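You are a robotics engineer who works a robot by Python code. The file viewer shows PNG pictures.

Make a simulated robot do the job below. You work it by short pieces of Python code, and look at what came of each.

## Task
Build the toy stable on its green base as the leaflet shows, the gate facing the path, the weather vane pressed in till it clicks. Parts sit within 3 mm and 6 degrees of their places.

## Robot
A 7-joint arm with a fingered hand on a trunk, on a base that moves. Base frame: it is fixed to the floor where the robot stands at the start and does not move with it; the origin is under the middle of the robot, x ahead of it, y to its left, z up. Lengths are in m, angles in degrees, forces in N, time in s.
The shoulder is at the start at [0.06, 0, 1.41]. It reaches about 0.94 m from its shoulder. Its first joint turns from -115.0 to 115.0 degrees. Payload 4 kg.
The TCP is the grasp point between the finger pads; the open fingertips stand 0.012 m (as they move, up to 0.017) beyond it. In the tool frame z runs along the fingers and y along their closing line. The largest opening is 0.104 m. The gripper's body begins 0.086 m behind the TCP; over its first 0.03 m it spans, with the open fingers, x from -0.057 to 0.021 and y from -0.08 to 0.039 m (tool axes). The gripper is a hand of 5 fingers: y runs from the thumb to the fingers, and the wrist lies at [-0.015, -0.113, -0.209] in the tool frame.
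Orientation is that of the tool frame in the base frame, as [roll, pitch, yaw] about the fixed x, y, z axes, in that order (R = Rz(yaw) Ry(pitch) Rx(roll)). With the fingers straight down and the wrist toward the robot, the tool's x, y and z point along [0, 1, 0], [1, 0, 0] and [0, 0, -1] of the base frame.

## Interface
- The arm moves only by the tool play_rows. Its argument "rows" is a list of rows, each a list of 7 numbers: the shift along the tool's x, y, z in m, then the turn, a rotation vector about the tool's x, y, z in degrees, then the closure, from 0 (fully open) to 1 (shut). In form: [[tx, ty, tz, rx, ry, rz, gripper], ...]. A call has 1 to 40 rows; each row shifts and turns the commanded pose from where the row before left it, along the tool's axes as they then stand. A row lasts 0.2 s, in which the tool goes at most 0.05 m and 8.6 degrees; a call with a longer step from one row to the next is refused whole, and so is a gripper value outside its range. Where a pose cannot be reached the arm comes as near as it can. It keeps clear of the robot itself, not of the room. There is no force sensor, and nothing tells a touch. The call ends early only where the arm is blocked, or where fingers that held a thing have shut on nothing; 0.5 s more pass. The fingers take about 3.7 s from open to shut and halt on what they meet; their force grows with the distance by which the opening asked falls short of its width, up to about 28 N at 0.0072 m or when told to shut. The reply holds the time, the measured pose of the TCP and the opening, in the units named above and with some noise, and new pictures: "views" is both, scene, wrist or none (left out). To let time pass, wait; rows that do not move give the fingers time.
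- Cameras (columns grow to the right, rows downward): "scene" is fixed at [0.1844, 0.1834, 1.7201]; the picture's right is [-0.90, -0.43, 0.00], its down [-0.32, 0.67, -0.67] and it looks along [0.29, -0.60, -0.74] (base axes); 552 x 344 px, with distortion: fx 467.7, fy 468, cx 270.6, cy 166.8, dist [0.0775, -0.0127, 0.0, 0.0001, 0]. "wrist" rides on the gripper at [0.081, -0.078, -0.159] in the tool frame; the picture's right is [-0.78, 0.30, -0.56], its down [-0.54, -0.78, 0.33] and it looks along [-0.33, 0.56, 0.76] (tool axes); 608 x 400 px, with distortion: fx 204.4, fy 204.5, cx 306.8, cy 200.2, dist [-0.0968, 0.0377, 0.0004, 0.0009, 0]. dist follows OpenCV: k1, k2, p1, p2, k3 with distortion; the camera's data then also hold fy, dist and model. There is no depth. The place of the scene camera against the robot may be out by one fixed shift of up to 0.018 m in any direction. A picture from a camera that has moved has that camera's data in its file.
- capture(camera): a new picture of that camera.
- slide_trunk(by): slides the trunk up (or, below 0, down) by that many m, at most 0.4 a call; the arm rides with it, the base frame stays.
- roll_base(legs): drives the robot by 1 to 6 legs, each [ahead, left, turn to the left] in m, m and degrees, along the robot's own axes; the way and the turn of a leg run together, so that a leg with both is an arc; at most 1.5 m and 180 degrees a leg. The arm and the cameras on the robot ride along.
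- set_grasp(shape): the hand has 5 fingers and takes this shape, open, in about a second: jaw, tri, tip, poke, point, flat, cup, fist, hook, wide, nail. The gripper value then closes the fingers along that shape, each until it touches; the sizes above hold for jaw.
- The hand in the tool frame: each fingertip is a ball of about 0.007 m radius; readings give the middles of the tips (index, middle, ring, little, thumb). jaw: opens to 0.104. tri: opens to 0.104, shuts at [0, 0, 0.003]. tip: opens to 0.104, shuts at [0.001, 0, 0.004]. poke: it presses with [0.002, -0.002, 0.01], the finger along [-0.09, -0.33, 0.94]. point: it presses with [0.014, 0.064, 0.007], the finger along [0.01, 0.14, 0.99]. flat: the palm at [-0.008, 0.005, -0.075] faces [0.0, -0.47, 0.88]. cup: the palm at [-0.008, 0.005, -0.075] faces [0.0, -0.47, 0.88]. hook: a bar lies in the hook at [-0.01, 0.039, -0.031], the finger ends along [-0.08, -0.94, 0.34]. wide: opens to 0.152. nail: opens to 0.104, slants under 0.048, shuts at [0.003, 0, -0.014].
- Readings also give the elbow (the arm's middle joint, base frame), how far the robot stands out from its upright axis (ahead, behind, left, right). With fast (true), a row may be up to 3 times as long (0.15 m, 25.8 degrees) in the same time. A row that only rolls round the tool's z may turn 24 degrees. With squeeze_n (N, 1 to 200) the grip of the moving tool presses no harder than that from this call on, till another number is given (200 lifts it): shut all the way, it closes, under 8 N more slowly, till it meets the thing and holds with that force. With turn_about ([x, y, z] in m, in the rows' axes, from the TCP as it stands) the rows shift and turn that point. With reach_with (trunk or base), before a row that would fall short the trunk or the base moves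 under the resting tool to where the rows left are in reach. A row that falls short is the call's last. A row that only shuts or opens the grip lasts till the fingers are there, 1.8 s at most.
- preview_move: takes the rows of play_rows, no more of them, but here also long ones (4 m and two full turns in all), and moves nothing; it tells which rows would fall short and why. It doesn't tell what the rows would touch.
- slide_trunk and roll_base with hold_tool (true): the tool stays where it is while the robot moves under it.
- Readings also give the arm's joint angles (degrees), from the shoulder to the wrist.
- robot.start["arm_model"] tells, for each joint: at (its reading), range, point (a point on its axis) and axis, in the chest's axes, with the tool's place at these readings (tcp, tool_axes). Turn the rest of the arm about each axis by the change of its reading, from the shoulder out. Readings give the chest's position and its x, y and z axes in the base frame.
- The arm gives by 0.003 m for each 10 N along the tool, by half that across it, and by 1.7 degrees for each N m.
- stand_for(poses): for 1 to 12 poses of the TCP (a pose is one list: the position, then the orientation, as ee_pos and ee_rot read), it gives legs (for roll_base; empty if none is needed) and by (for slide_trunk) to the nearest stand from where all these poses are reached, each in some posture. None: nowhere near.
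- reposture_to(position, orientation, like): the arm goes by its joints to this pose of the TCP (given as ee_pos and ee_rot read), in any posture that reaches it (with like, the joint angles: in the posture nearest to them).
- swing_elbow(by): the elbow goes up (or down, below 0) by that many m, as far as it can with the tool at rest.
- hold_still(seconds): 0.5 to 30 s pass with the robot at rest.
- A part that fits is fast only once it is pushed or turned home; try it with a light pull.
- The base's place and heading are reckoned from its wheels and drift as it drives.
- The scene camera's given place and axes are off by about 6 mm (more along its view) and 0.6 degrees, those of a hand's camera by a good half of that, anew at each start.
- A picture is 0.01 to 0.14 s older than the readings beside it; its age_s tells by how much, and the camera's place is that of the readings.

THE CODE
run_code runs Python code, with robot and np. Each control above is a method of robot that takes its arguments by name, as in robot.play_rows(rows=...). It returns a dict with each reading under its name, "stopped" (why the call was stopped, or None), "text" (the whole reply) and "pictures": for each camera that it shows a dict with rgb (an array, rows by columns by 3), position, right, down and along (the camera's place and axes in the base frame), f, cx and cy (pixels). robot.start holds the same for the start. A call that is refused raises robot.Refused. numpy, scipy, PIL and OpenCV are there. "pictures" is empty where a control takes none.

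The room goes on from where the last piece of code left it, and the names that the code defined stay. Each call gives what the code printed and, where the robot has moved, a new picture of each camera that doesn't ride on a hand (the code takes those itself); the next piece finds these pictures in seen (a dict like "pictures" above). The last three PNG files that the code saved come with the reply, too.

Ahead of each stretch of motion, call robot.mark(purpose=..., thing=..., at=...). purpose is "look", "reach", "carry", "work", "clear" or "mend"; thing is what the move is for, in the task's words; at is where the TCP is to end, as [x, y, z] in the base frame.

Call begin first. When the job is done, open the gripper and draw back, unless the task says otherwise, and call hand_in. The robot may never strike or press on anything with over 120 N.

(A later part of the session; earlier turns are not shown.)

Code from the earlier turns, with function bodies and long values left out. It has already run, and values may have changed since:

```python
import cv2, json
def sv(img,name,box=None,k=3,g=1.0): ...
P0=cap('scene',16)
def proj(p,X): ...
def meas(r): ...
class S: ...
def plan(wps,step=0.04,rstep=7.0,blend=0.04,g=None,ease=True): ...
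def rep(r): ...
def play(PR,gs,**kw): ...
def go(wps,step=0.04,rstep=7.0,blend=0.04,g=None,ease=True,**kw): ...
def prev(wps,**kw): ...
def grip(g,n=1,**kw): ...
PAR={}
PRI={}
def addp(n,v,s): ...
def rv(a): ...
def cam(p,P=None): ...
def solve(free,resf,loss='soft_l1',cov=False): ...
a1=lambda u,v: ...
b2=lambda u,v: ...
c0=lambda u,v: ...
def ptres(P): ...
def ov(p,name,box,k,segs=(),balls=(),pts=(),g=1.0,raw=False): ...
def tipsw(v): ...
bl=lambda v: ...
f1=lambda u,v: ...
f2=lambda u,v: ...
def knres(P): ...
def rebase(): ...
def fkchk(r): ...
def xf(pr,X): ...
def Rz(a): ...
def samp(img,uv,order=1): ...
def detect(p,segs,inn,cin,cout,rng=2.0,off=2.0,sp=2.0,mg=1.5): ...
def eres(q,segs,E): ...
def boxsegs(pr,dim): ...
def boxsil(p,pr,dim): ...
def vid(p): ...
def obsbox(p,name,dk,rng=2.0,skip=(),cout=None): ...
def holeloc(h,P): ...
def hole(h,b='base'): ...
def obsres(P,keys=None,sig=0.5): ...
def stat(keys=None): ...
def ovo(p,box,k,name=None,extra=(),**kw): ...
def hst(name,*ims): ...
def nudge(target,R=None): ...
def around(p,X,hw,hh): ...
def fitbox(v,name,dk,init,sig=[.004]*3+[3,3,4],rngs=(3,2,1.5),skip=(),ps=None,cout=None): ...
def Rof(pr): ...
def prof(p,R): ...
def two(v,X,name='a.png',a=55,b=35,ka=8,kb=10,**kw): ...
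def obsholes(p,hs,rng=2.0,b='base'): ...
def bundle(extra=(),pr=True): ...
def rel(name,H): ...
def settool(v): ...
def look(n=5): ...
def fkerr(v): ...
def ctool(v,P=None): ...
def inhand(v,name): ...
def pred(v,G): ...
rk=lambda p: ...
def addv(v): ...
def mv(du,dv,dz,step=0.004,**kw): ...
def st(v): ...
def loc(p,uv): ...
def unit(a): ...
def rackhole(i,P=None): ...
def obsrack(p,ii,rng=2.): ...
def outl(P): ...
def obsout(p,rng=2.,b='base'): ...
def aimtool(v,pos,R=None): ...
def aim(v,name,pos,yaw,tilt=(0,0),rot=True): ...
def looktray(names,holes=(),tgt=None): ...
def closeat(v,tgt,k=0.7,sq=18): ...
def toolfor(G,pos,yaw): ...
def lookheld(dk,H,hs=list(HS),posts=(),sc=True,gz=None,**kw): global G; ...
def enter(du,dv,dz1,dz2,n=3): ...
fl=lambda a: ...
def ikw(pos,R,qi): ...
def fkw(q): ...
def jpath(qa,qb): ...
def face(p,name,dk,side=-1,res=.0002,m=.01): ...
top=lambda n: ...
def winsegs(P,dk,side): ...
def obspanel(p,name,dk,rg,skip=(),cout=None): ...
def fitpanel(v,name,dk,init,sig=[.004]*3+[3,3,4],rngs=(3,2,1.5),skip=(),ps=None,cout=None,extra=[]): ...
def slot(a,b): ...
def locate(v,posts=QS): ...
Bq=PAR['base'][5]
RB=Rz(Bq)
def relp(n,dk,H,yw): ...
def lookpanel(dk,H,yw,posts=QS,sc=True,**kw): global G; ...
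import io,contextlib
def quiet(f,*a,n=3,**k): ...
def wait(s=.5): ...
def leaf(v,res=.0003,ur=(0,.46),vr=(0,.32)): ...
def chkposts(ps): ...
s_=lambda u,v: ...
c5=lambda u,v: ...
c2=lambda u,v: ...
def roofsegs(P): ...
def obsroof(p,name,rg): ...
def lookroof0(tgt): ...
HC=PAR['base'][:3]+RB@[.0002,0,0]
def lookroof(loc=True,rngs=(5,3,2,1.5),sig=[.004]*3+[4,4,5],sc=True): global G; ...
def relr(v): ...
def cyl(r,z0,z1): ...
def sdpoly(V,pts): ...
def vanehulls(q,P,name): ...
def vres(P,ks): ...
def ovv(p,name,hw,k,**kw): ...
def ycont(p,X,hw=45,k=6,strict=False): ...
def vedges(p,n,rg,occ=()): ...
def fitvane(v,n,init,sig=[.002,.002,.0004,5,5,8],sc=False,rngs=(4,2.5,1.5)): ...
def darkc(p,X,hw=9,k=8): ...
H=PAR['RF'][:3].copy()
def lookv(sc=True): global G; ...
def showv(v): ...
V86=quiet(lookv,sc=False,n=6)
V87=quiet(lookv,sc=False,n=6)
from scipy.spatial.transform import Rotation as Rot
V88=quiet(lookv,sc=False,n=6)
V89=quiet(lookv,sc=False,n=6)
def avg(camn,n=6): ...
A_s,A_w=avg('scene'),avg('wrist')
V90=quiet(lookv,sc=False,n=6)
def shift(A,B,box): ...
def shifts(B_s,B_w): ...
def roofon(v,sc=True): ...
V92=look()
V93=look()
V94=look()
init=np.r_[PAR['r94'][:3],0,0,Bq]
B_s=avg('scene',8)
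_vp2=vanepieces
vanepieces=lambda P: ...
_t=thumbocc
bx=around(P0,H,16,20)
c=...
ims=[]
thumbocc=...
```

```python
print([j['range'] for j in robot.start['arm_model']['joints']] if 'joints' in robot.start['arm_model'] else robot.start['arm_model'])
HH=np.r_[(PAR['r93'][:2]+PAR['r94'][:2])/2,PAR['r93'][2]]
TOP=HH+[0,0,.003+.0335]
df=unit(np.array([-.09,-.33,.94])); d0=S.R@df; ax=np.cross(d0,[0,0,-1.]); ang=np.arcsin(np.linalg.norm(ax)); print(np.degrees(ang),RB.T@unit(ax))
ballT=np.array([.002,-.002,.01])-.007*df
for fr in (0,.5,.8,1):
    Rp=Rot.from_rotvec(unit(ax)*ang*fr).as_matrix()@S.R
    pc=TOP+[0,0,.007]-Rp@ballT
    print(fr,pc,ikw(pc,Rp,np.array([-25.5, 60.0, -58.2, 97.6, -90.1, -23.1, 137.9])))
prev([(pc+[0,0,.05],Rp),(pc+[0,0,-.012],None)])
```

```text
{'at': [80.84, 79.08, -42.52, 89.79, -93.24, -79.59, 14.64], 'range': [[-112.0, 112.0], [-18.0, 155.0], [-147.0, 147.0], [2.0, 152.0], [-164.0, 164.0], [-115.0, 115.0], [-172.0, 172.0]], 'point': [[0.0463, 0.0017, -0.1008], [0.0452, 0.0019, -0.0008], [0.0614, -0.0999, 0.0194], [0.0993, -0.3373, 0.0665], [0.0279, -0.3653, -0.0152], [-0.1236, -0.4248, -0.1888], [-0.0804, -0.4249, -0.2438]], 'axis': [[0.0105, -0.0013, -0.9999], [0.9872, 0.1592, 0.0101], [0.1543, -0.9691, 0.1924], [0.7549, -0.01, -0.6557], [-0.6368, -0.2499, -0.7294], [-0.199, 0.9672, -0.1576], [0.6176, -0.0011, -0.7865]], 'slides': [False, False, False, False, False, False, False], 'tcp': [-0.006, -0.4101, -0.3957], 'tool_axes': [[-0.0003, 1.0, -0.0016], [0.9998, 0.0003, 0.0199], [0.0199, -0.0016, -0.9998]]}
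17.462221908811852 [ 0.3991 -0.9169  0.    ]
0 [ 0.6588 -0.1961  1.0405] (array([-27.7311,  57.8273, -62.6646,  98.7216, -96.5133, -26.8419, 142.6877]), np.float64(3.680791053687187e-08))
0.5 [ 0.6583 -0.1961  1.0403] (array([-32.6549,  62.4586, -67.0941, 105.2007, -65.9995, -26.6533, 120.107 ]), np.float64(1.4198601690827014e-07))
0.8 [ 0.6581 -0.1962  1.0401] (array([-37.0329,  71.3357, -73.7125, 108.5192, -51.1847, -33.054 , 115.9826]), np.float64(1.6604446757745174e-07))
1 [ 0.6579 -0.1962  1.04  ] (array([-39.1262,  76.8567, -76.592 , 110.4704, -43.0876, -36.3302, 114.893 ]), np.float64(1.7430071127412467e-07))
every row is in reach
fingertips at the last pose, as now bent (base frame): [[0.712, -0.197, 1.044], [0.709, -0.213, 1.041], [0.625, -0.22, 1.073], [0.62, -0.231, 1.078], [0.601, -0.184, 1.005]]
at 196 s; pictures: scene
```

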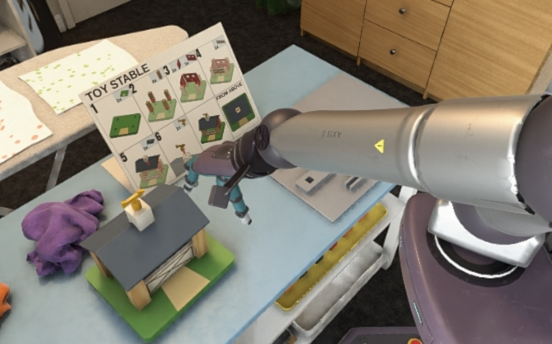

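```python
Rp=Rot.from_rotvec(unit(ax)*ang*.85).as_matrix()@S.R
pc=TOP+[0,0,.007]-Rp@ballT
off=RB@np.array([3.8,-1.2,2.0])*1e-3
robot.mark(purpose='reach',thing='weather vane',at=(pc).tolist())
r=robot.set_grasp(shape='poke'); print(r['fingertips'],r['ee_pos'],r['stopped'])
go([(pc+off+RB@np.array([-.01,0,.045]),Rp),(pc+off+[0,0,.012],None)],step=.03,blend=.025)
V95=look(); roofon(V95); st(V95)
def coax(v):
    global thumbocc
    r='r%d'%v['id']; n='c%d'%v['id']; thumbocc=lambda v:[(ctool(v)[0]+ctool(v)[1]@v['tips'][0],.009)]
    with contextlib.redirect_stdout(io.StringIO()): fitvane(v,n,np.r_[PAR[r][:3]+[0,0,.0015],PAR[r][3:]],sig=[.0001,.0001,.01,.2,.2,8],sc=True)
    thumbocc=_t; print('vane',end=' '); rel(n,PAR[r][:3]); tp,tR=ctool(v); print('ball rel roof',np.round(RB.T@(tp+tR@v['tips'][0]-PAR[r][:3])*1e3,1))
coax(V95)
def showp(v,name='a.png'):
    tp,tR=ctool(v); b=[(tp+tR@v['tips'][0],.007)]
    hst(name,ov(v,None,around(v,HH+[0,0,.02],40,40),9,balls=b),ov(v['scene'],None,around(P0,HH+[0,0,.02],24,26),14,balls=b))
showp(V95); sv(V95,'b.png',k=2)
```

```text
[[0.001, 0.0077, 0.0044], [-0.009, -0.0034, -0.0438], [-0.0253, -0.0067, -0.0524], [-0.0387, -0.0085, -0.0558], [0.0107, 0.0021, -0.0389]] [0.4819, -0.2044, 1.0984] None
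t 200.2 pos [ 0.659  -0.1984  1.0533] err mm [-2.3  0.  -0.8] rot err [ 0.35 -0.24 -0.09] w 0.0 stop None q [-35.5, 63.2, -68.8, 108.5, -47.5, -27.1, 106.2] elb [0.2253, -0.0084, 1.3775]
view 95 tp [ 0.6584 -0.1982  1.0529] err [-2.9  0.2 -1.2]
95 rel mm (u,v,z) [ -1.4  -0.7 190.3] tilt [-0.05 -0.02] dyaw 0.37
     sd [0.35 0.26 0.5 ] underside [-1.3 -0.7 93. ] tool rel base [ -2.1  -4.9 249.9] tool rel roof [-0.7 -4.2 59.6]
tool rel [-0.9 -5.9 60.8] cmd rel [ 2.9 -5.6 61.2] diff [-3.8 -0.2 -0.4] [[0.0016, -0.0001, 0.0031], [-0.009, -0.0044, -0.047], [0.0054, -0.003, -0.0403]]
vane rel mm (u,v,z) [ 0.  -0.   2.3] tilt [0.27 0.23] dyaw 0.82
ball rel roof [-0.2 -2.3 56.8]
at 200 s; pictures: scene, a.png, b.png
```

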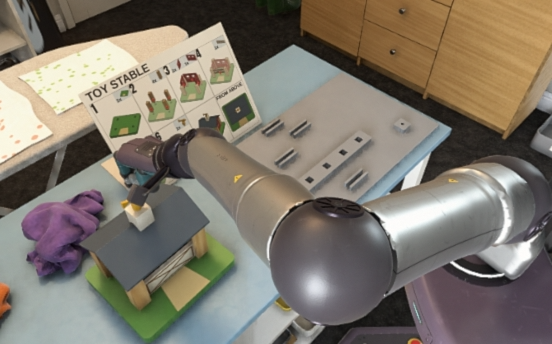

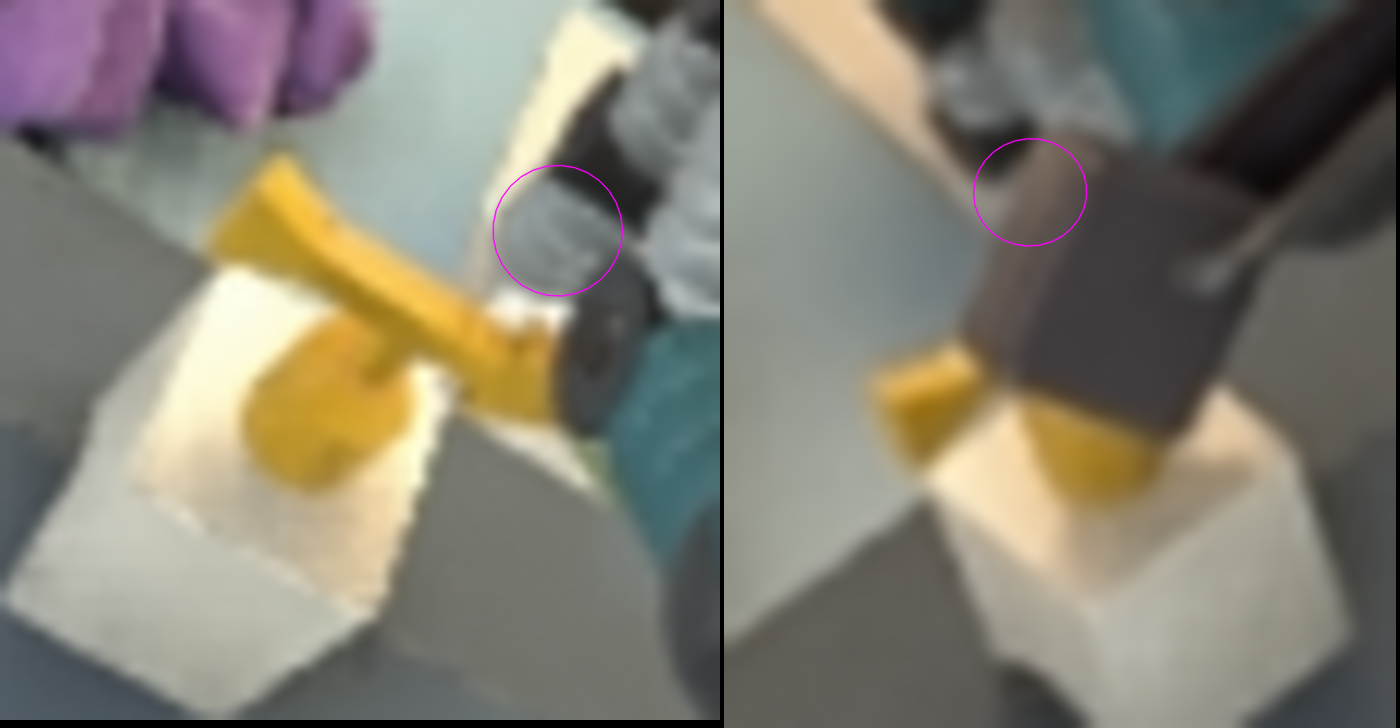

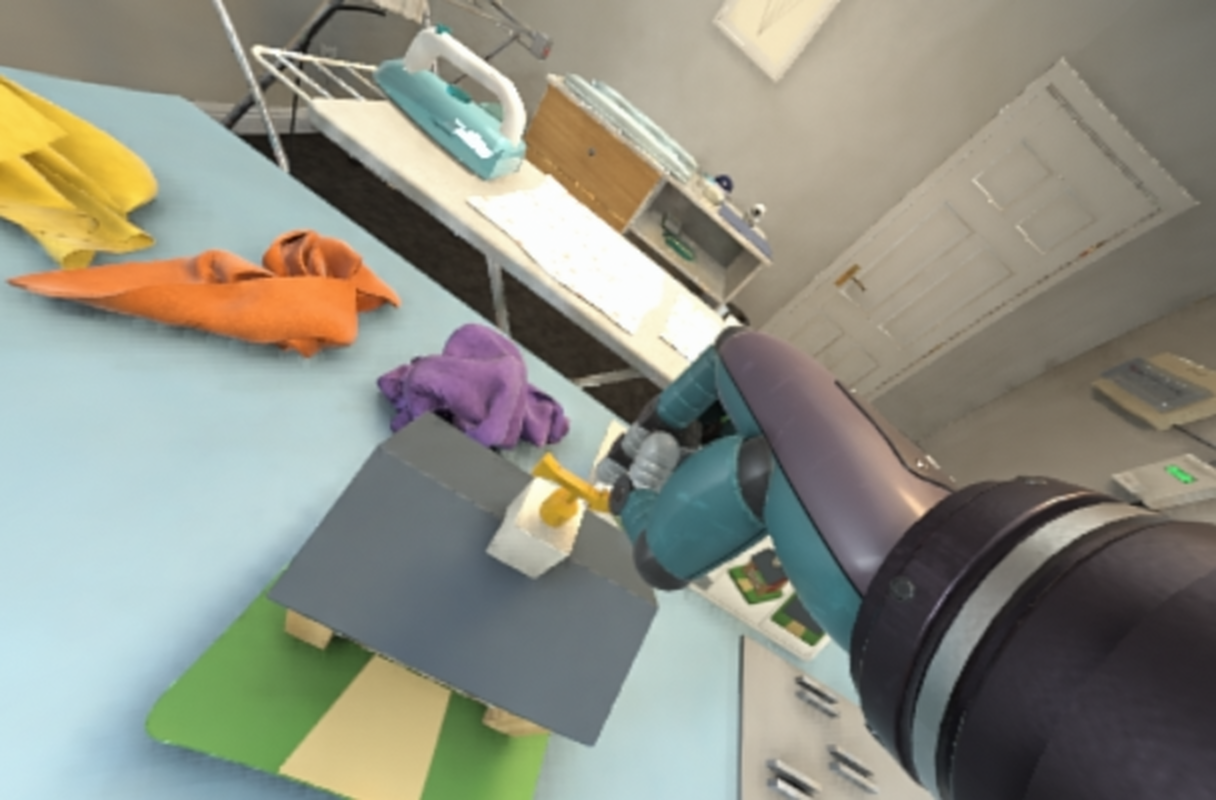

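```python
mv(0.3,1.8,-12,step=.004)
V96=look(8); roofon(V96); st(V96); coax(V96); showp(V96)
A2_s,A2_w=avg('scene'),avg('wrist')
```

```text
t 201.6 pos [ 0.6586 -0.1954  1.0405] err mm [-3.5  1.4 -1.6] rot err [ 0.25 -0.22 -0.09] w 0.0 stop None q [-35.5, 65.4, -68.3, 108.4, -44.6, -27.6, 105.3] elb [0.226, -0.0038, 1.3669]
view 96 tp [ 0.6589 -0.196   1.0408] err [-3.3  0.8 -1.3]
96 rel mm (u,v,z) [ -1.4  -0.6 190.3] tilt [-0.07 -0.11] dyaw 0.42
     sd [0.35 0.26 0.5 ] underside [-1.2 -0.7 93. ] tool rel base [ -2.7  -3.  237.6] tool rel roof [-1.3 -2.4 47.3]
tool rel [-1.5 -3.9 48.5] cmd rel [ 3.2 -3.8 49.2] diff [-4.7 -0.1 -0.7] [[0.0016, -0.0001, 0.0031], [-0.009, -0.0044, -0.047], [0.0054, -0.003, -0.0403]]
vane rel mm (u,v,z) [ 0.  -0.   2.4] tilt [0.07 0.11] dyaw 0.69
ball rel roof [-0.7 -0.4 44.5]
at 202 s; pictures: scene, a.png
```

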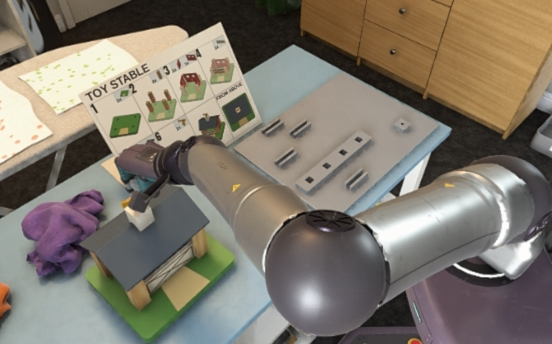

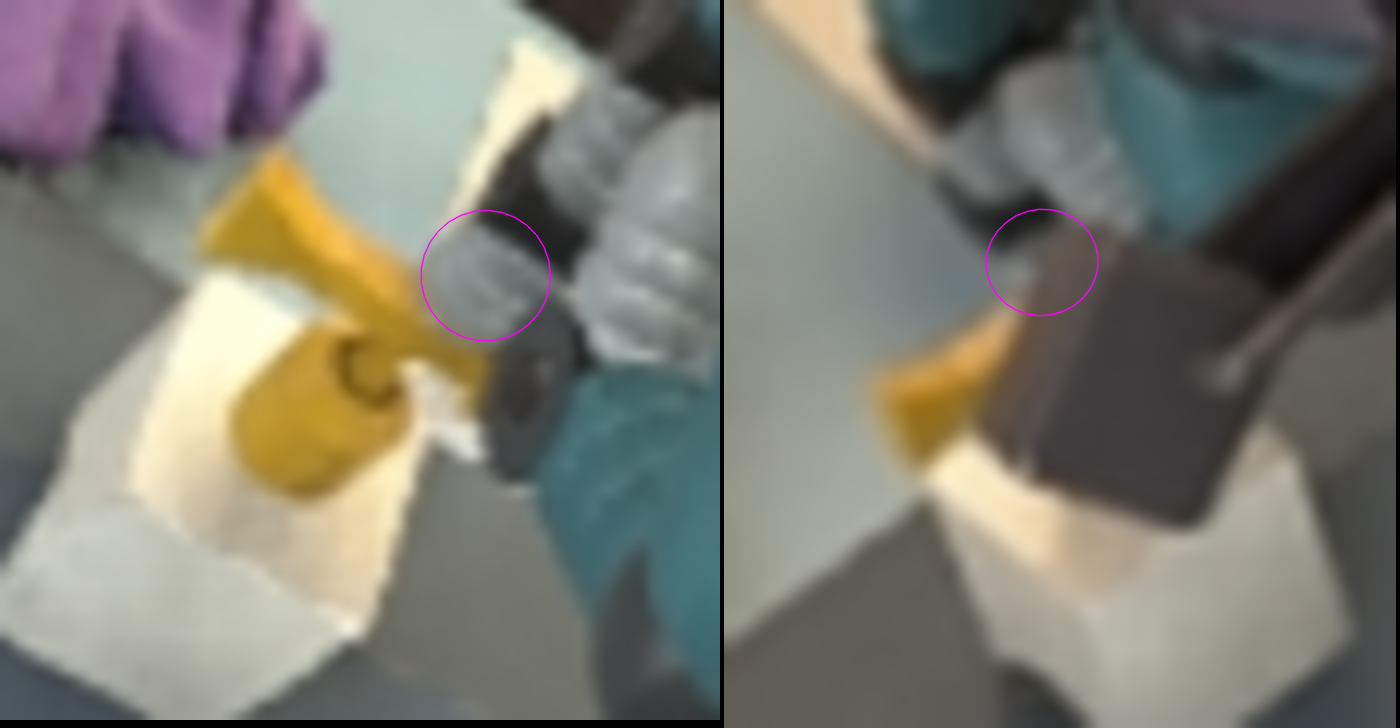

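```python
robot.mark(purpose='work',thing='weather vane',at=(S.p+[0,0,-.008]).tolist())
enter(0.9,0,-0.8,-7,n=5)
V97=look(8); roofon(V97); st(V97); coax(V97); showp(V97)
B_s=avg('scene'); print('tail',shift(A2_s,B_s,(117,198,127,211)),'roof',shift(A2_s,B_s,(112,272,140,296)),shift(A2_s,B_s,(195,205,214,228)))
```

```text
t 203.1 pos [ 0.6591 -0.1948  1.0365] err mm [-3.9  2.2  2.2] rot err [ 0.23 -0.32 -0.1 ] w 0.0 stop None q [-35.4, 66.3, -68.1, 108.1, -43.5, -27.8, 105.1] elb [0.2281, -0.0058, 1.3599]
view 97 tp [ 0.6611 -0.1954  1.0357] err [-1.9  1.6  1.4]
97 rel mm (u,v,z) [ -1.3  -0.6 189.8] tilt [-0.08 -0.23] dyaw 0.41
     sd [0.36 0.26 0.49] underside [-0.9 -0.8 92.5] tool rel base [ -1.7  -2.3 232.5] tool rel roof [-0.5 -1.6 42.7]
tool rel [-0.5 -3.2 43.4] cmd rel [ 4.1 -3.8 41.4] diff [-4.6  0.6  2. ] [[0.0016, -0.0001, 0.0031], [-0.009, -0.0044, -0.047], [0.0054, -0.003, -0.0403]]
vane rel mm (u,v,z) [ 0.  -0.1  2.2] tilt [ 0.2  -0.07] dyaw -0.08
ball rel roof [ 0.1  0.3 39.9]
tail (array([ 0.05, -0.05]), 0.991) roof (array([0.  , 0.02]), 0.999) (array([-0.14,  0.09]), 0.986)
at 203 s; pictures: scene, a.png
```

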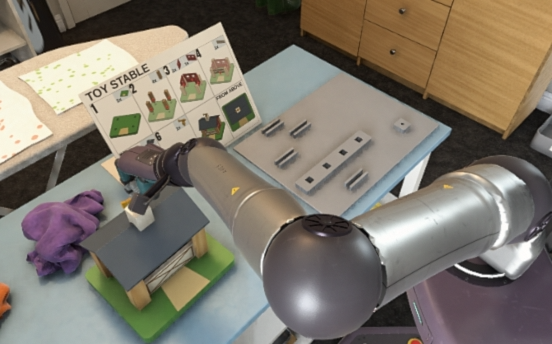

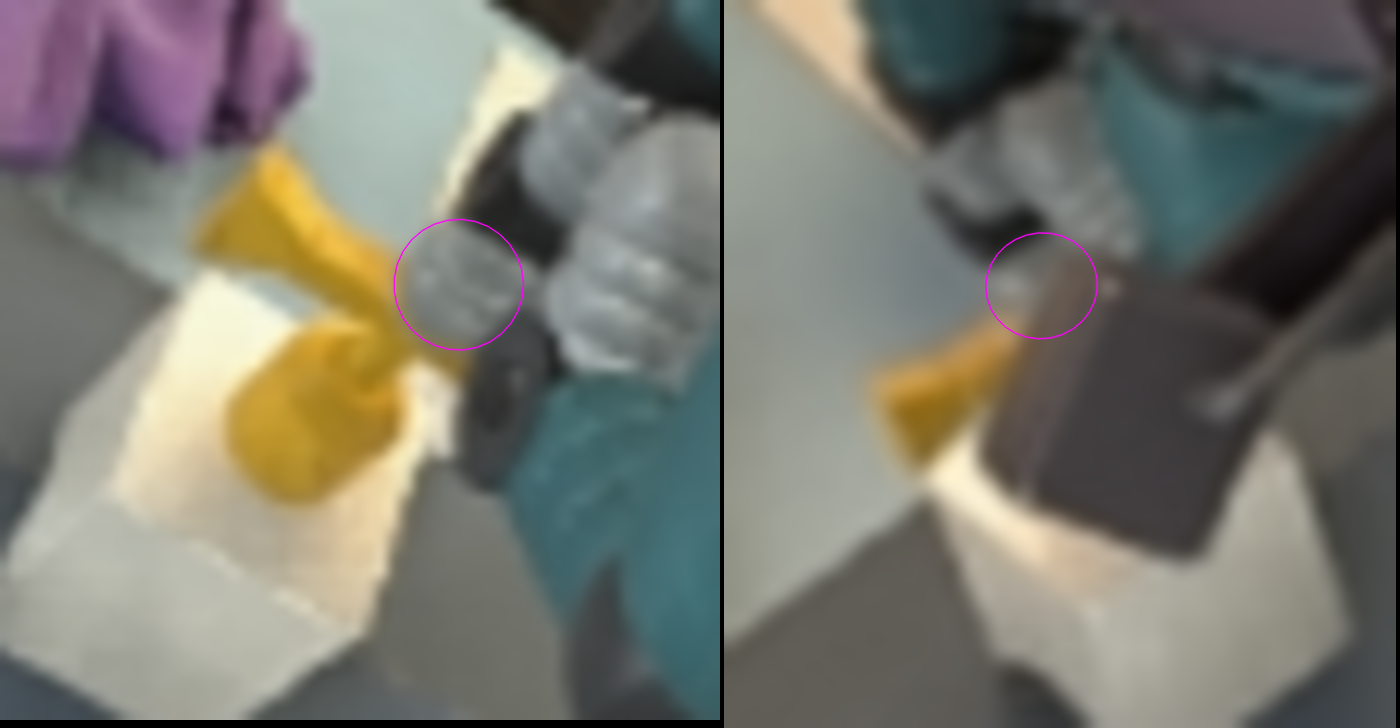

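```python
mv(0,-0.3,-4,step=.0014)
V98=look(8); roofon(V98); st(V98); coax(V98); showp(V98)
B_s=avg('scene'); print('tail',shift(A2_s,B_s,(117,198,127,211)),'roof',shift(A2_s,B_s,(112,272,140,296)),shift(A2_s,B_s,(195,205,214,228)))
```

```text
t 204.0 pos [ 0.6599 -0.194   1.0352] err mm [-3.   3.3  4.9] rot err [ 0.32 -0.43 -0.21] w 0.0 stop None q [-35.3, 66.8, -68.0, 108.0, -42.8, -27.8, 104.9] elb [0.2302, -0.0065, 1.3602]
view 98 tp [ 0.6608 -0.1957  1.0351] err [-2.1  1.6  4.8]
98 rel mm (u,v,z) [ -1.2  -0.7 189.7] tilt [-0.06 -0.14] dyaw 0.37
     sd [0.36 0.26 0.5 ] underside [-0.9 -0.8 92.4] tool rel base [ -2.   -1.8 230.8] tool rel roof [-0.8 -1.1 41. ]
tool rel [-0.8 -2.8 41.6] cmd rel [ 4.1 -4.1 37.4] diff [-4.9  1.3  4.2] [[0.0017, 0.0012, 0.0027], [-0.009, -0.0044, -0.047], [0.0054, -0.003, -0.0403]]
vane rel mm (u,v,z) [ 0.  -0.   0.2] tilt [0.17 0.  ] dyaw -0.25
ball rel roof [ 0.9  1.  38.9]
tail (array([0.16, 0.25]), 0.972) roof (array([ 0.02, -0.  ]), 0.999) (array([-0.21,  0.15]), 0.971)
at 204 s; pictures: scene, a.png
```

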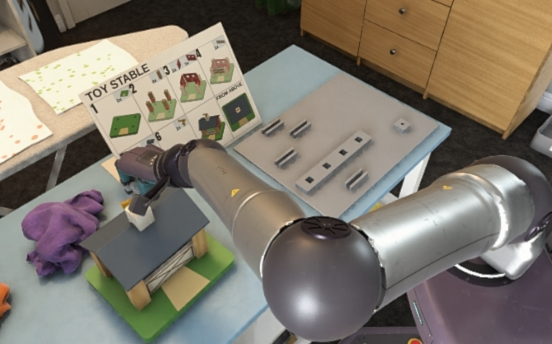

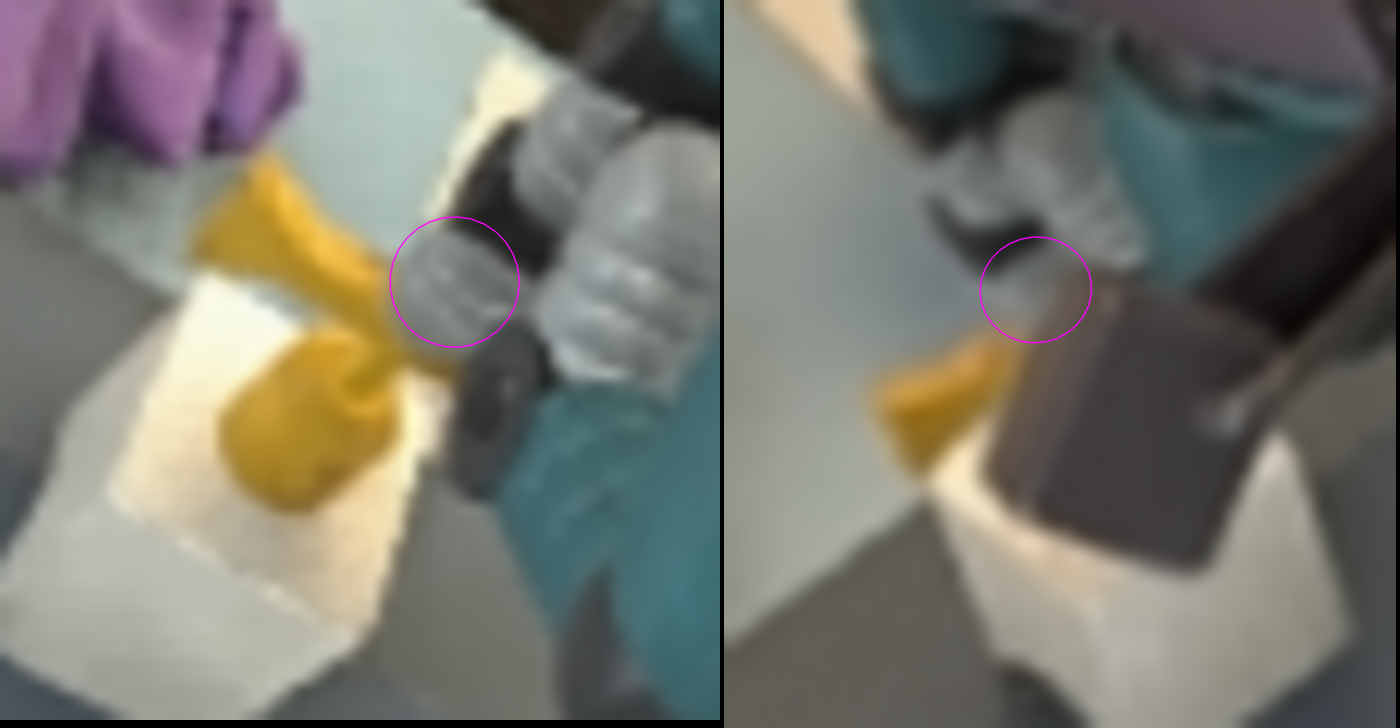

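```python
mv(0,-0.4,-3,step=.001)
V99=look(8); roofon(V99); st(V99); coax(V99); showp(V99)
C_s=avg('scene'); print('tail',shift(A2_s,C_s,(117,198,127,211)),'roof',shift(A2_s,C_s,(112,272,140,296)),shift(A2_s,C_s,(195,205,214,228)))
```

```text
t 205.3 pos [ 0.6585 -0.1952  1.0329] err mm [-4.3  2.5  5.6] rot err [ 0.48 -0.66 -0.23] w 0.0 stop None q [-35.3, 67.1, -68.0, 108.2, -42.1, -28.3, 104.5] elb [0.2298, -0.0043, 1.3551]
view 99 tp [ 0.6593 -0.1965  1.0336] err [-3.5  1.2  6.3]
99 rel mm (u,v,z) [ -1.3  -0.7 189.8] tilt [-0.05 -0.12] dyaw 0.39
     sd [0.36 0.26 0.5 ] underside [-1.1 -0.8 92.5] tool rel base [ -2.3  -2.8 229.9] tool rel roof [-1.1 -2.1 40.2]
tool rel [-1.1 -3.7 40.8] cmd rel [ 4.1 -4.5 34.4] diff [-5.2  0.8  6.4] [[0.0017, 0.0012, 0.0027], [-0.009, -0.0044, -0.047], [0.0054, -0.003, -0.0403]]
vane rel mm (u,v,z) [-0.  -0.1  0.2] tilt [0.1 0. ] dyaw 0.52
ball rel roof [ 0.7  0.  38.1]
tail (array([0.45, 0.3 ]), 0.979) roof (array([ 0.05, -0.02]), 0.997) (array([-0.18,  0.09]), 0.978)
at 205 s; pictures: scene, a.png
```

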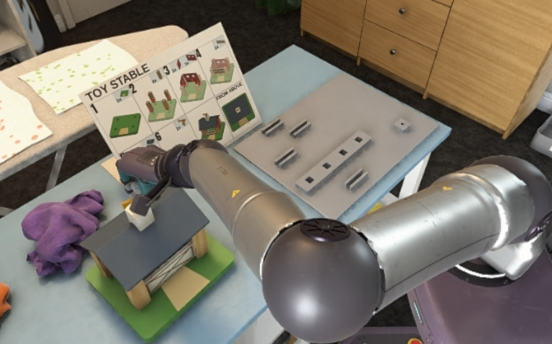

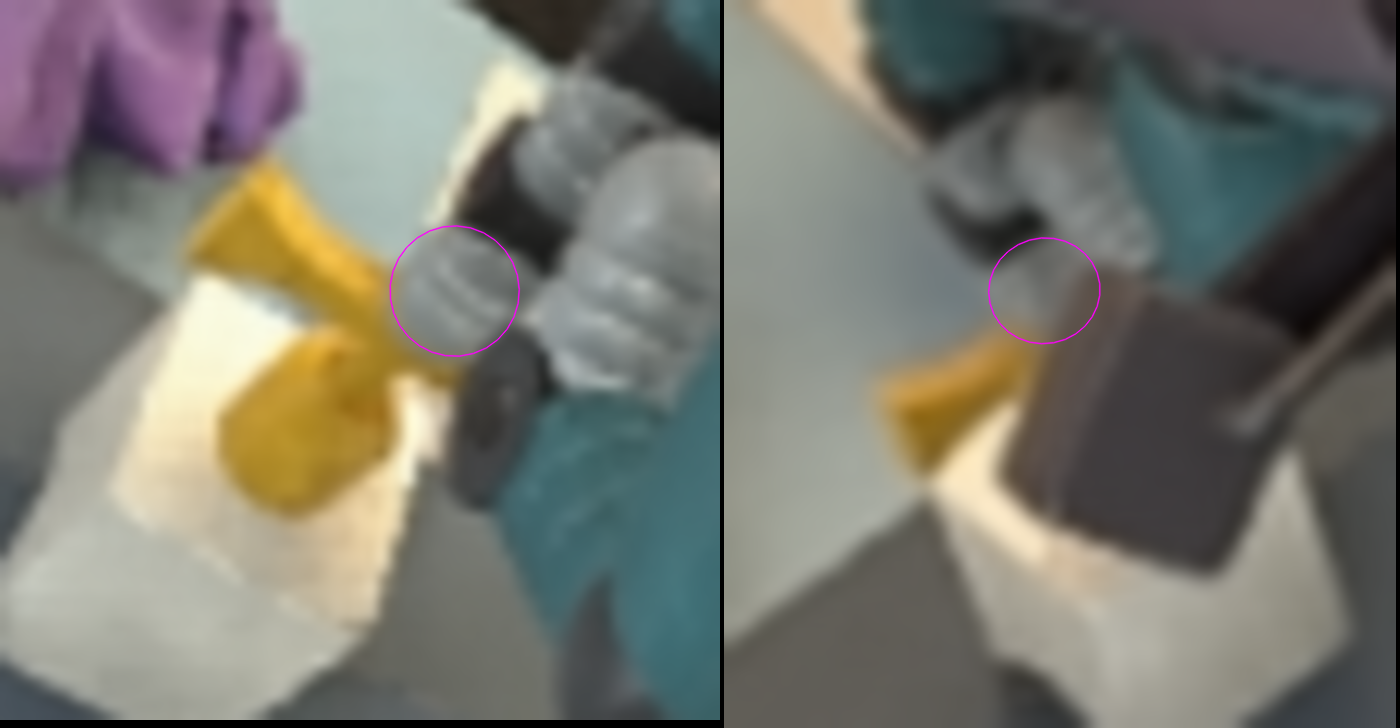

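```python
def vplane(v,res=.00025):
    # picture redrawn on the upright plane through the vane's axis, in the roof's frame
    r=PAR['r%d'%v['id']]; ys=np.arange(.034,-.022,-res); zs=np.arange(.05,-.05,-res); Y,Z=np.meshgrid(ys,zs)
    X=xf(r,np.stack([0*Y,Y,Z],-1).reshape(-1,3)); uv=proj(cam(v),X).reshape(*Y.shape,2).astype(np.float32)
    return cv2.remap(v['rgb'].astype(np.float32),uv[...,0],uv[...,1],cv2.INTER_CUBIC)
def fine(vs):
    ims=[vplane(v) for v in vs]
    def sh(A,B,box):
        a=A[...,2].copy();b=B[...,2].copy(); W=np.array([[1,0,box[0]],[0,1,box[1]]],np.float32)
        cc,W=cv2.findTransformECC(a[box[1]:box[3],box[0]:box[2]].copy(),b,W,cv2.MOTION_TRANSLATION,(3,200,1e-7),None,1)
        return np.round(-(W[:,2]-box[:2])*.25,2),round(cc,3)
    for v,im in zip(vs,ims): print(v['id'],'hub foot (v,z)',sh(ims[0],im,(85,185,190,262)),'tail',sh(ims[0],im,(15,25,70,105)))
    hst('b.png',*[i.clip(0,255).astype(np.uint8) for i in ims])
fine([V96,V95,V97,V98,V99])
```

```text
96 hub foot (v,z) (array([-0., -0.]), 1.0) tail (array([-0., -0.]), 1.0)
95 hub foot (v,z) (array([-0.22, -1.03]), 0.989) tail (array([ 0.01, -0.01]), 0.959)
97 hub foot (v,z) (array([-0.14,  0.33]), 0.995) tail (array([ 0.19, -0.31]), 0.988)
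98 hub foot (v,z) (array([-0.1 , -1.35]), 0.993) tail (array([ 0.53, -1.97]), 0.978)
99 hub foot (v,z) (array([-0.2 , -1.28]), 0.992) tail (array([ 0.13, -2.57]), 0.971)
at 205 s; pictures: b.png
```

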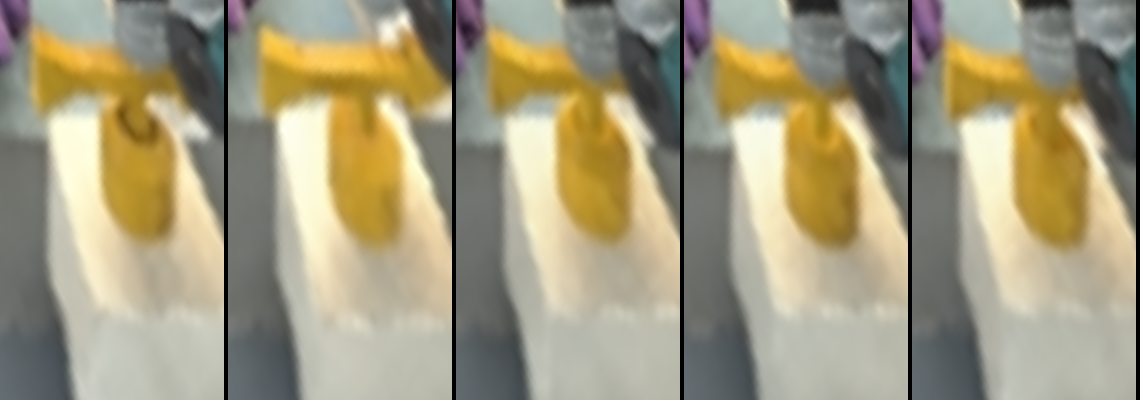

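```python
mv(0,0,-2.5,step=.001)
V100=look(8); roofon(V100); st(V100); coax(V100); showp(V100)
D_s=avg('scene'); print('tail',shift(A2_s,D_s,(117,198,127,211)),'roof',shift(A2_s,D_s,(112,272,140,296)))
fine([V97,V96,V98,V99,V100])
```

```text
t 206.5 pos [ 0.662  -0.197   1.0323] err mm [-0.8  0.7  7.5] rot err [ 0.36 -0.74 -0.24] w 0.0 stop None q [-35.0, 67.2, -68.0, 107.9, -41.9, -28.2, 104.5] elb [0.2324, -0.0059, 1.3544]
view 100 tp [ 0.6608 -0.1968  1.0334] err [-2.   0.9  8.6]
100 rel mm (u,v,z) [ -1.8  -0.8 189.6] tilt [-0.07 -0.14] dyaw 0.36
     sd [0.35 0.26 0.49] underside [-1.5 -0.9 92.3] tool rel base [  0.2  -3.6 229.7] tool rel roof [ 1.9 -2.8 40.1]
tool rel [ 1.4 -4.5 40.6] cmd rel [ 4.1 -4.5 31.9] diff [-2.7  0.   8.7] [[0.0027, -0.0038, 0.0011], [-0.009, -0.0044, -0.047], [0.0054, -0.003, -0.0403]]
vane rel mm (u,v,z) [-0.1 -0.5 -0.8] tilt [ 0.63 -0.41] dyaw 1.57
ball rel roof [-1.7 -0.3 38.2]
tail (array([1.13, 0.57]), 0.964) roof (array([0.15, 0.1 ]), 0.996)
97 hub foot (v,z) (array([-0., -0.]), 1.0) tail (array([-0., -0.]), 1.0)
96 hub foot (v,z) (array([ 0.15, -0.3 ]), 0.995) tail (array([-0.24,  0.28]), 0.989)
98 hub foot (v,z) (array([ 0.04, -1.69]), 0.997) tail (array([ 0.34, -1.71]), 0.978)
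99 hub foot (v,z) (array([-0.06, -1.65]), 0.996) tail (array([-0.14, -2.38]), 0.975)
100 hub foot (v,z) (array([-0.32, -2.81]), 0.996) tail (array([-1.15, -3.05]), 0.963)
at 206 s; pictures: scene, a.png, b.png
```

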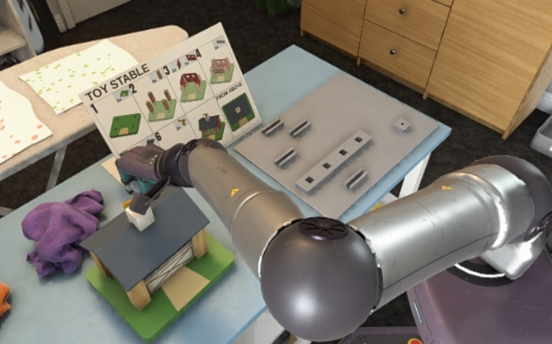

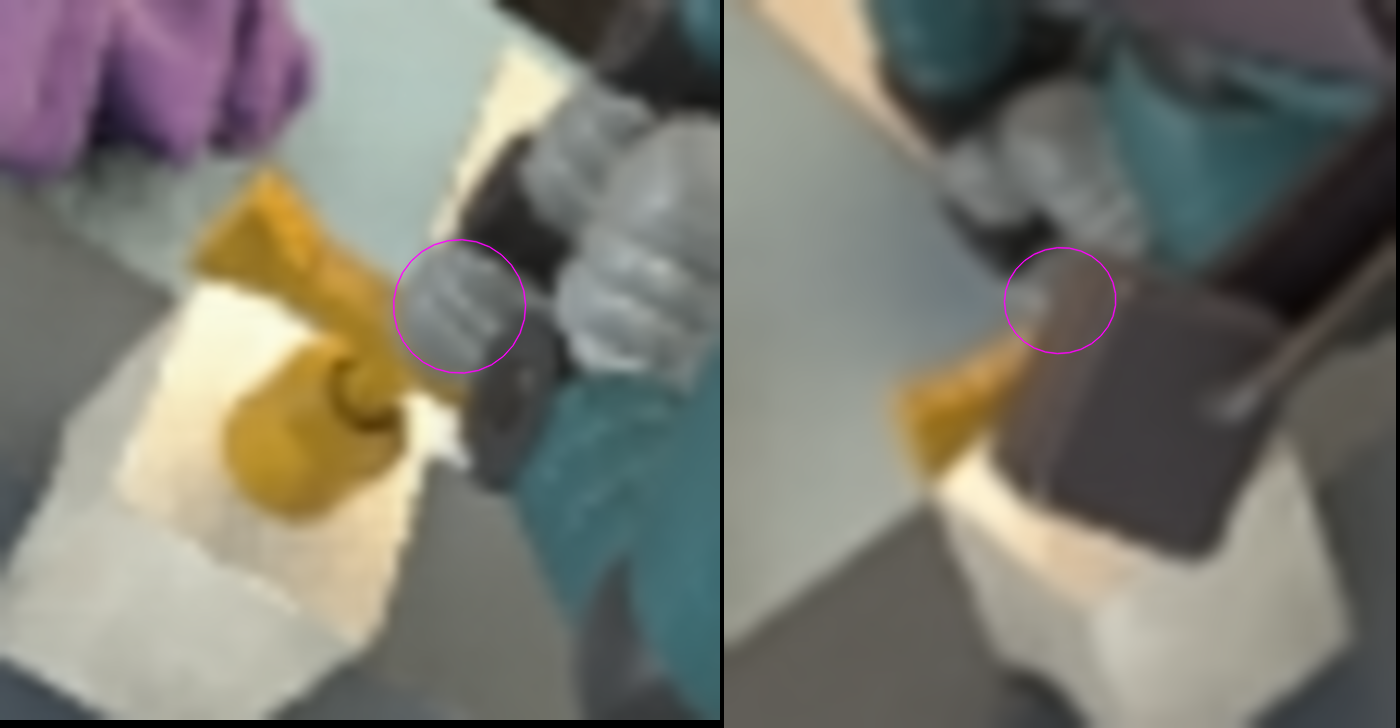

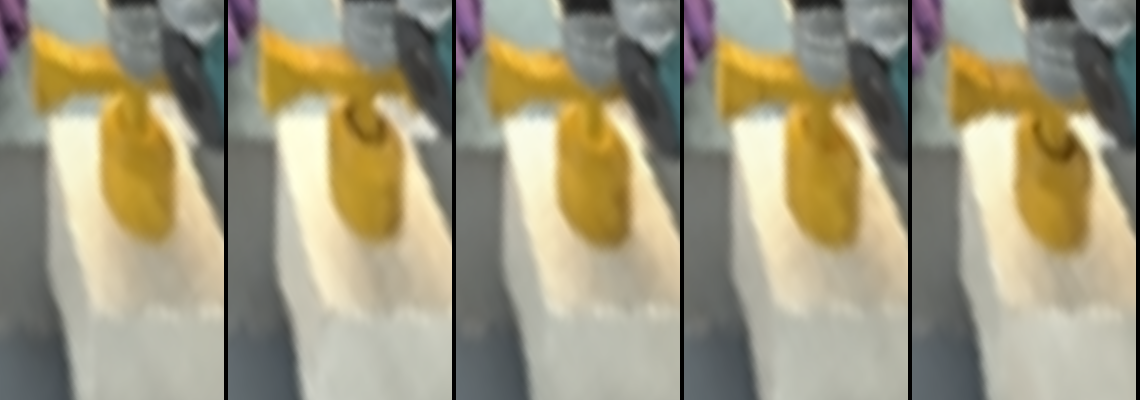

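```python
p2=np.r_[(HC+RB@np.array([-.17,-.06,0]))[:2],1.11]
robot.mark(purpose='clear',thing='weather vane',at=p2.tolist())
mv(0,0,18,step=.003)
V101=look(8); roofon(V101); st(V101); coax(V101); showp(V101)
E_s=avg('scene'); print('tail',shift(A2_s,E_s,(117,198,127,211)),'roof',shift(A2_s,E_s,(112,272,140,296)))
fine([V96,V97,V98,V99,V101])
```

```text
t 209.0 pos [ 0.66   -0.1966  1.0421] err mm [-2.8  1.1 -0.7] rot err [ 0.23 -0.32 -0.1 ] w 0.0 stop None q [-35.4, 65.1, -68.3, 108.2, -45.1, -27.4, 105.5] elb [0.2263, -0.0053, 1.3686]
view 101 tp [ 0.6617 -0.1962  1.0428] err [-1.   1.5  0. ]
101 rel mm (u,v,z) [ -3.3  -1.1 189.9] tilt [-0.03 -0.12] dyaw -0.07
     sd [0.34 0.26 0.5 ] underside [-3.1 -1.1 92.6] tool rel base [ -1.7  -3.  238.7] tool rel roof [ 1.6 -1.9 48.8]
tool rel [-0.5 -4.  49.6] cmd rel [ 4.1 -4.5 49.9] diff [-4.6  0.6 -0.3] [[0.0019, -0.0005, 0.0035], [-0.009, -0.0044, -0.047], [0.0054, -0.003, -0.0403]]
vane rel mm (u,v,z) [-0.  -0.2 -0.2] tilt [ 0.48 -0.26] dyaw -0.98
ball rel roof [ 1.9  0.3 45.5]
tail (array([1.16, 0.61]), 0.97) roof (array([0.43, 0.49]), 0.996)
96 hub foot (v,z) (array([-0., -0.]), 1.0) tail (array([-0., -0.]), 1.0)
97 hub foot (v,z) (array([-0.14,  0.33]), 0.995) tail (array([ 0.19, -0.31]), 0.988)
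98 hub foot (v,z) (array([-0.1 , -1.35]), 0.993) tail (array([ 0.53, -1.97]), 0.978)
99 hub foot (v,z) (array([-0.2 , -1.28]), 0.992) tail (array([ 0.13, -2.57]), 0.971)
101 hub foot (v,z) (array([-0.52, -2.45]), 0.994) tail (array([-0.14, -1.78]), 0.954)
at 209 s; pictures: scene, a.png, b.png
```

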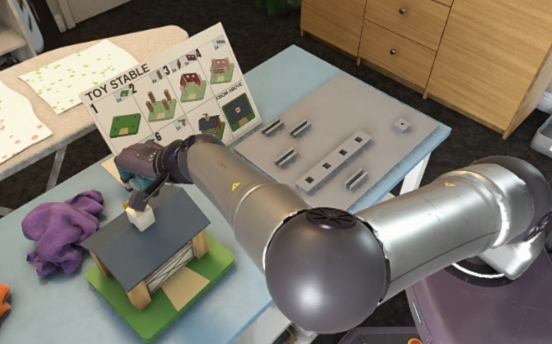

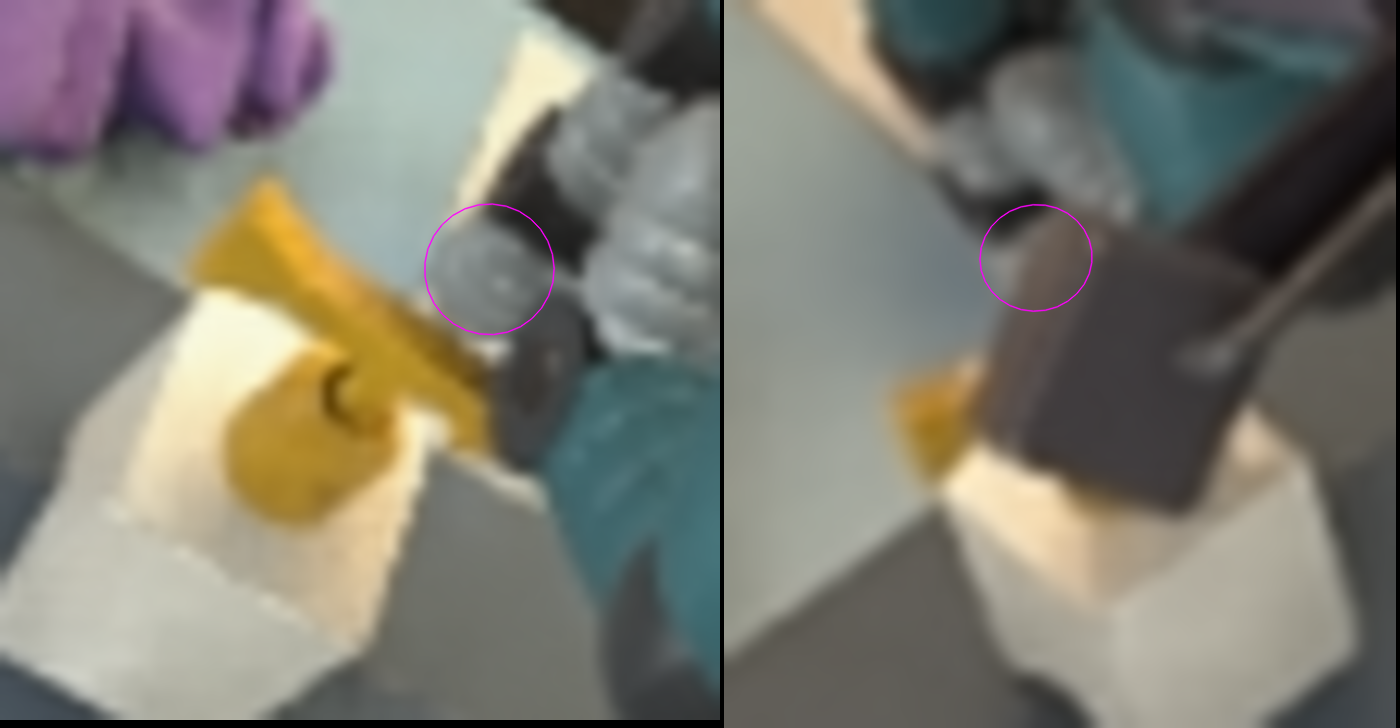

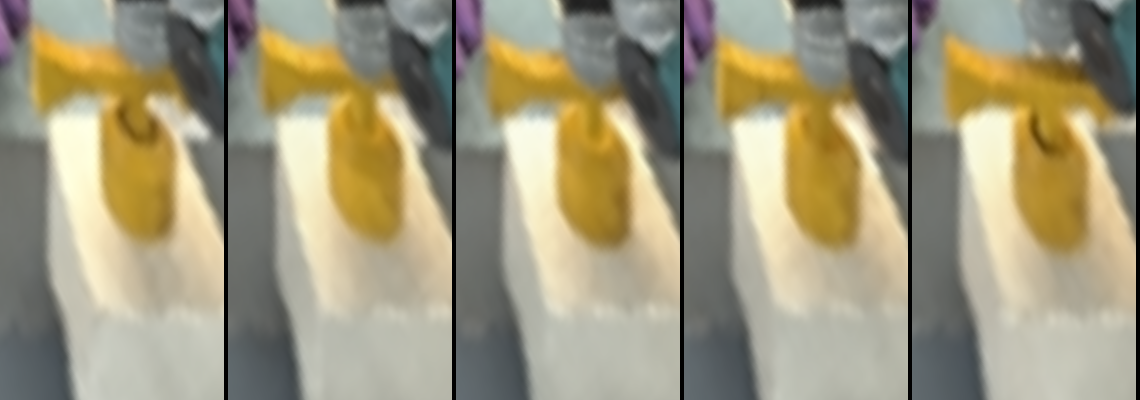

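```python
pa=S.p+RB@np.array([-31,-0.6,0.5])*1e-3; pb=S.p+RB@np.array([-30.5,-0.6,-52])*1e-3
robot.mark(purpose='mend',thing='roof',at=(pb+RB@np.array([.0065,.001,0])).tolist())
go([(pa,None),(pb,None)],step=.012,blend=.014)
V102=look(8); roofon(V102); st(V102); coax(V102); showp(V102); sv(V102,'b.png',(150,140,420,380),k=4)
```

```text
t 210.8 pos [ 0.6306 -0.1905  0.9989] err mm [-2.8 -0.8  8.1] rot err [ 0.1  -1.1  -0.47] w 0.0 stop None q [-40.1, 74.6, -68.4, 112.8, -32.1, -31.4, 103.0] elb [0.213, 0.0203, 1.3127]
view 102 tp [ 0.631  -0.1902  0.9992] err [-2.3 -0.6  8.4]
102 rel mm (u,v,z) [ -3.3  -0.9 189.4] tilt [-0.26 -0.41] dyaw -0.13
     sd [0.36 0.26 0.48] underside [-2.6 -1.4 92.1] tool rel base [-31.4  -6.3 195.4] tool rel roof [-28.1  -5.3   6. ]
tool rel [-30.2  -7.2   6.2] cmd rel [-26.4  -5.1  -2.1] diff [-3.7 -2.1  8.3] [[0.0019, -0.0005, 0.0035], [-0.0085, -0.0029, -0.0458], [0.0054, -0.003, -0.0403]]
vane rel mm (u,v,z) [-0.1 -0.7  0.1] tilt [ 0.71 -0.41] dyaw -7.25
ball rel roof [-27.8  -3.1   2.7]
at 211 s; pictures: scene, a.png, b.png
```

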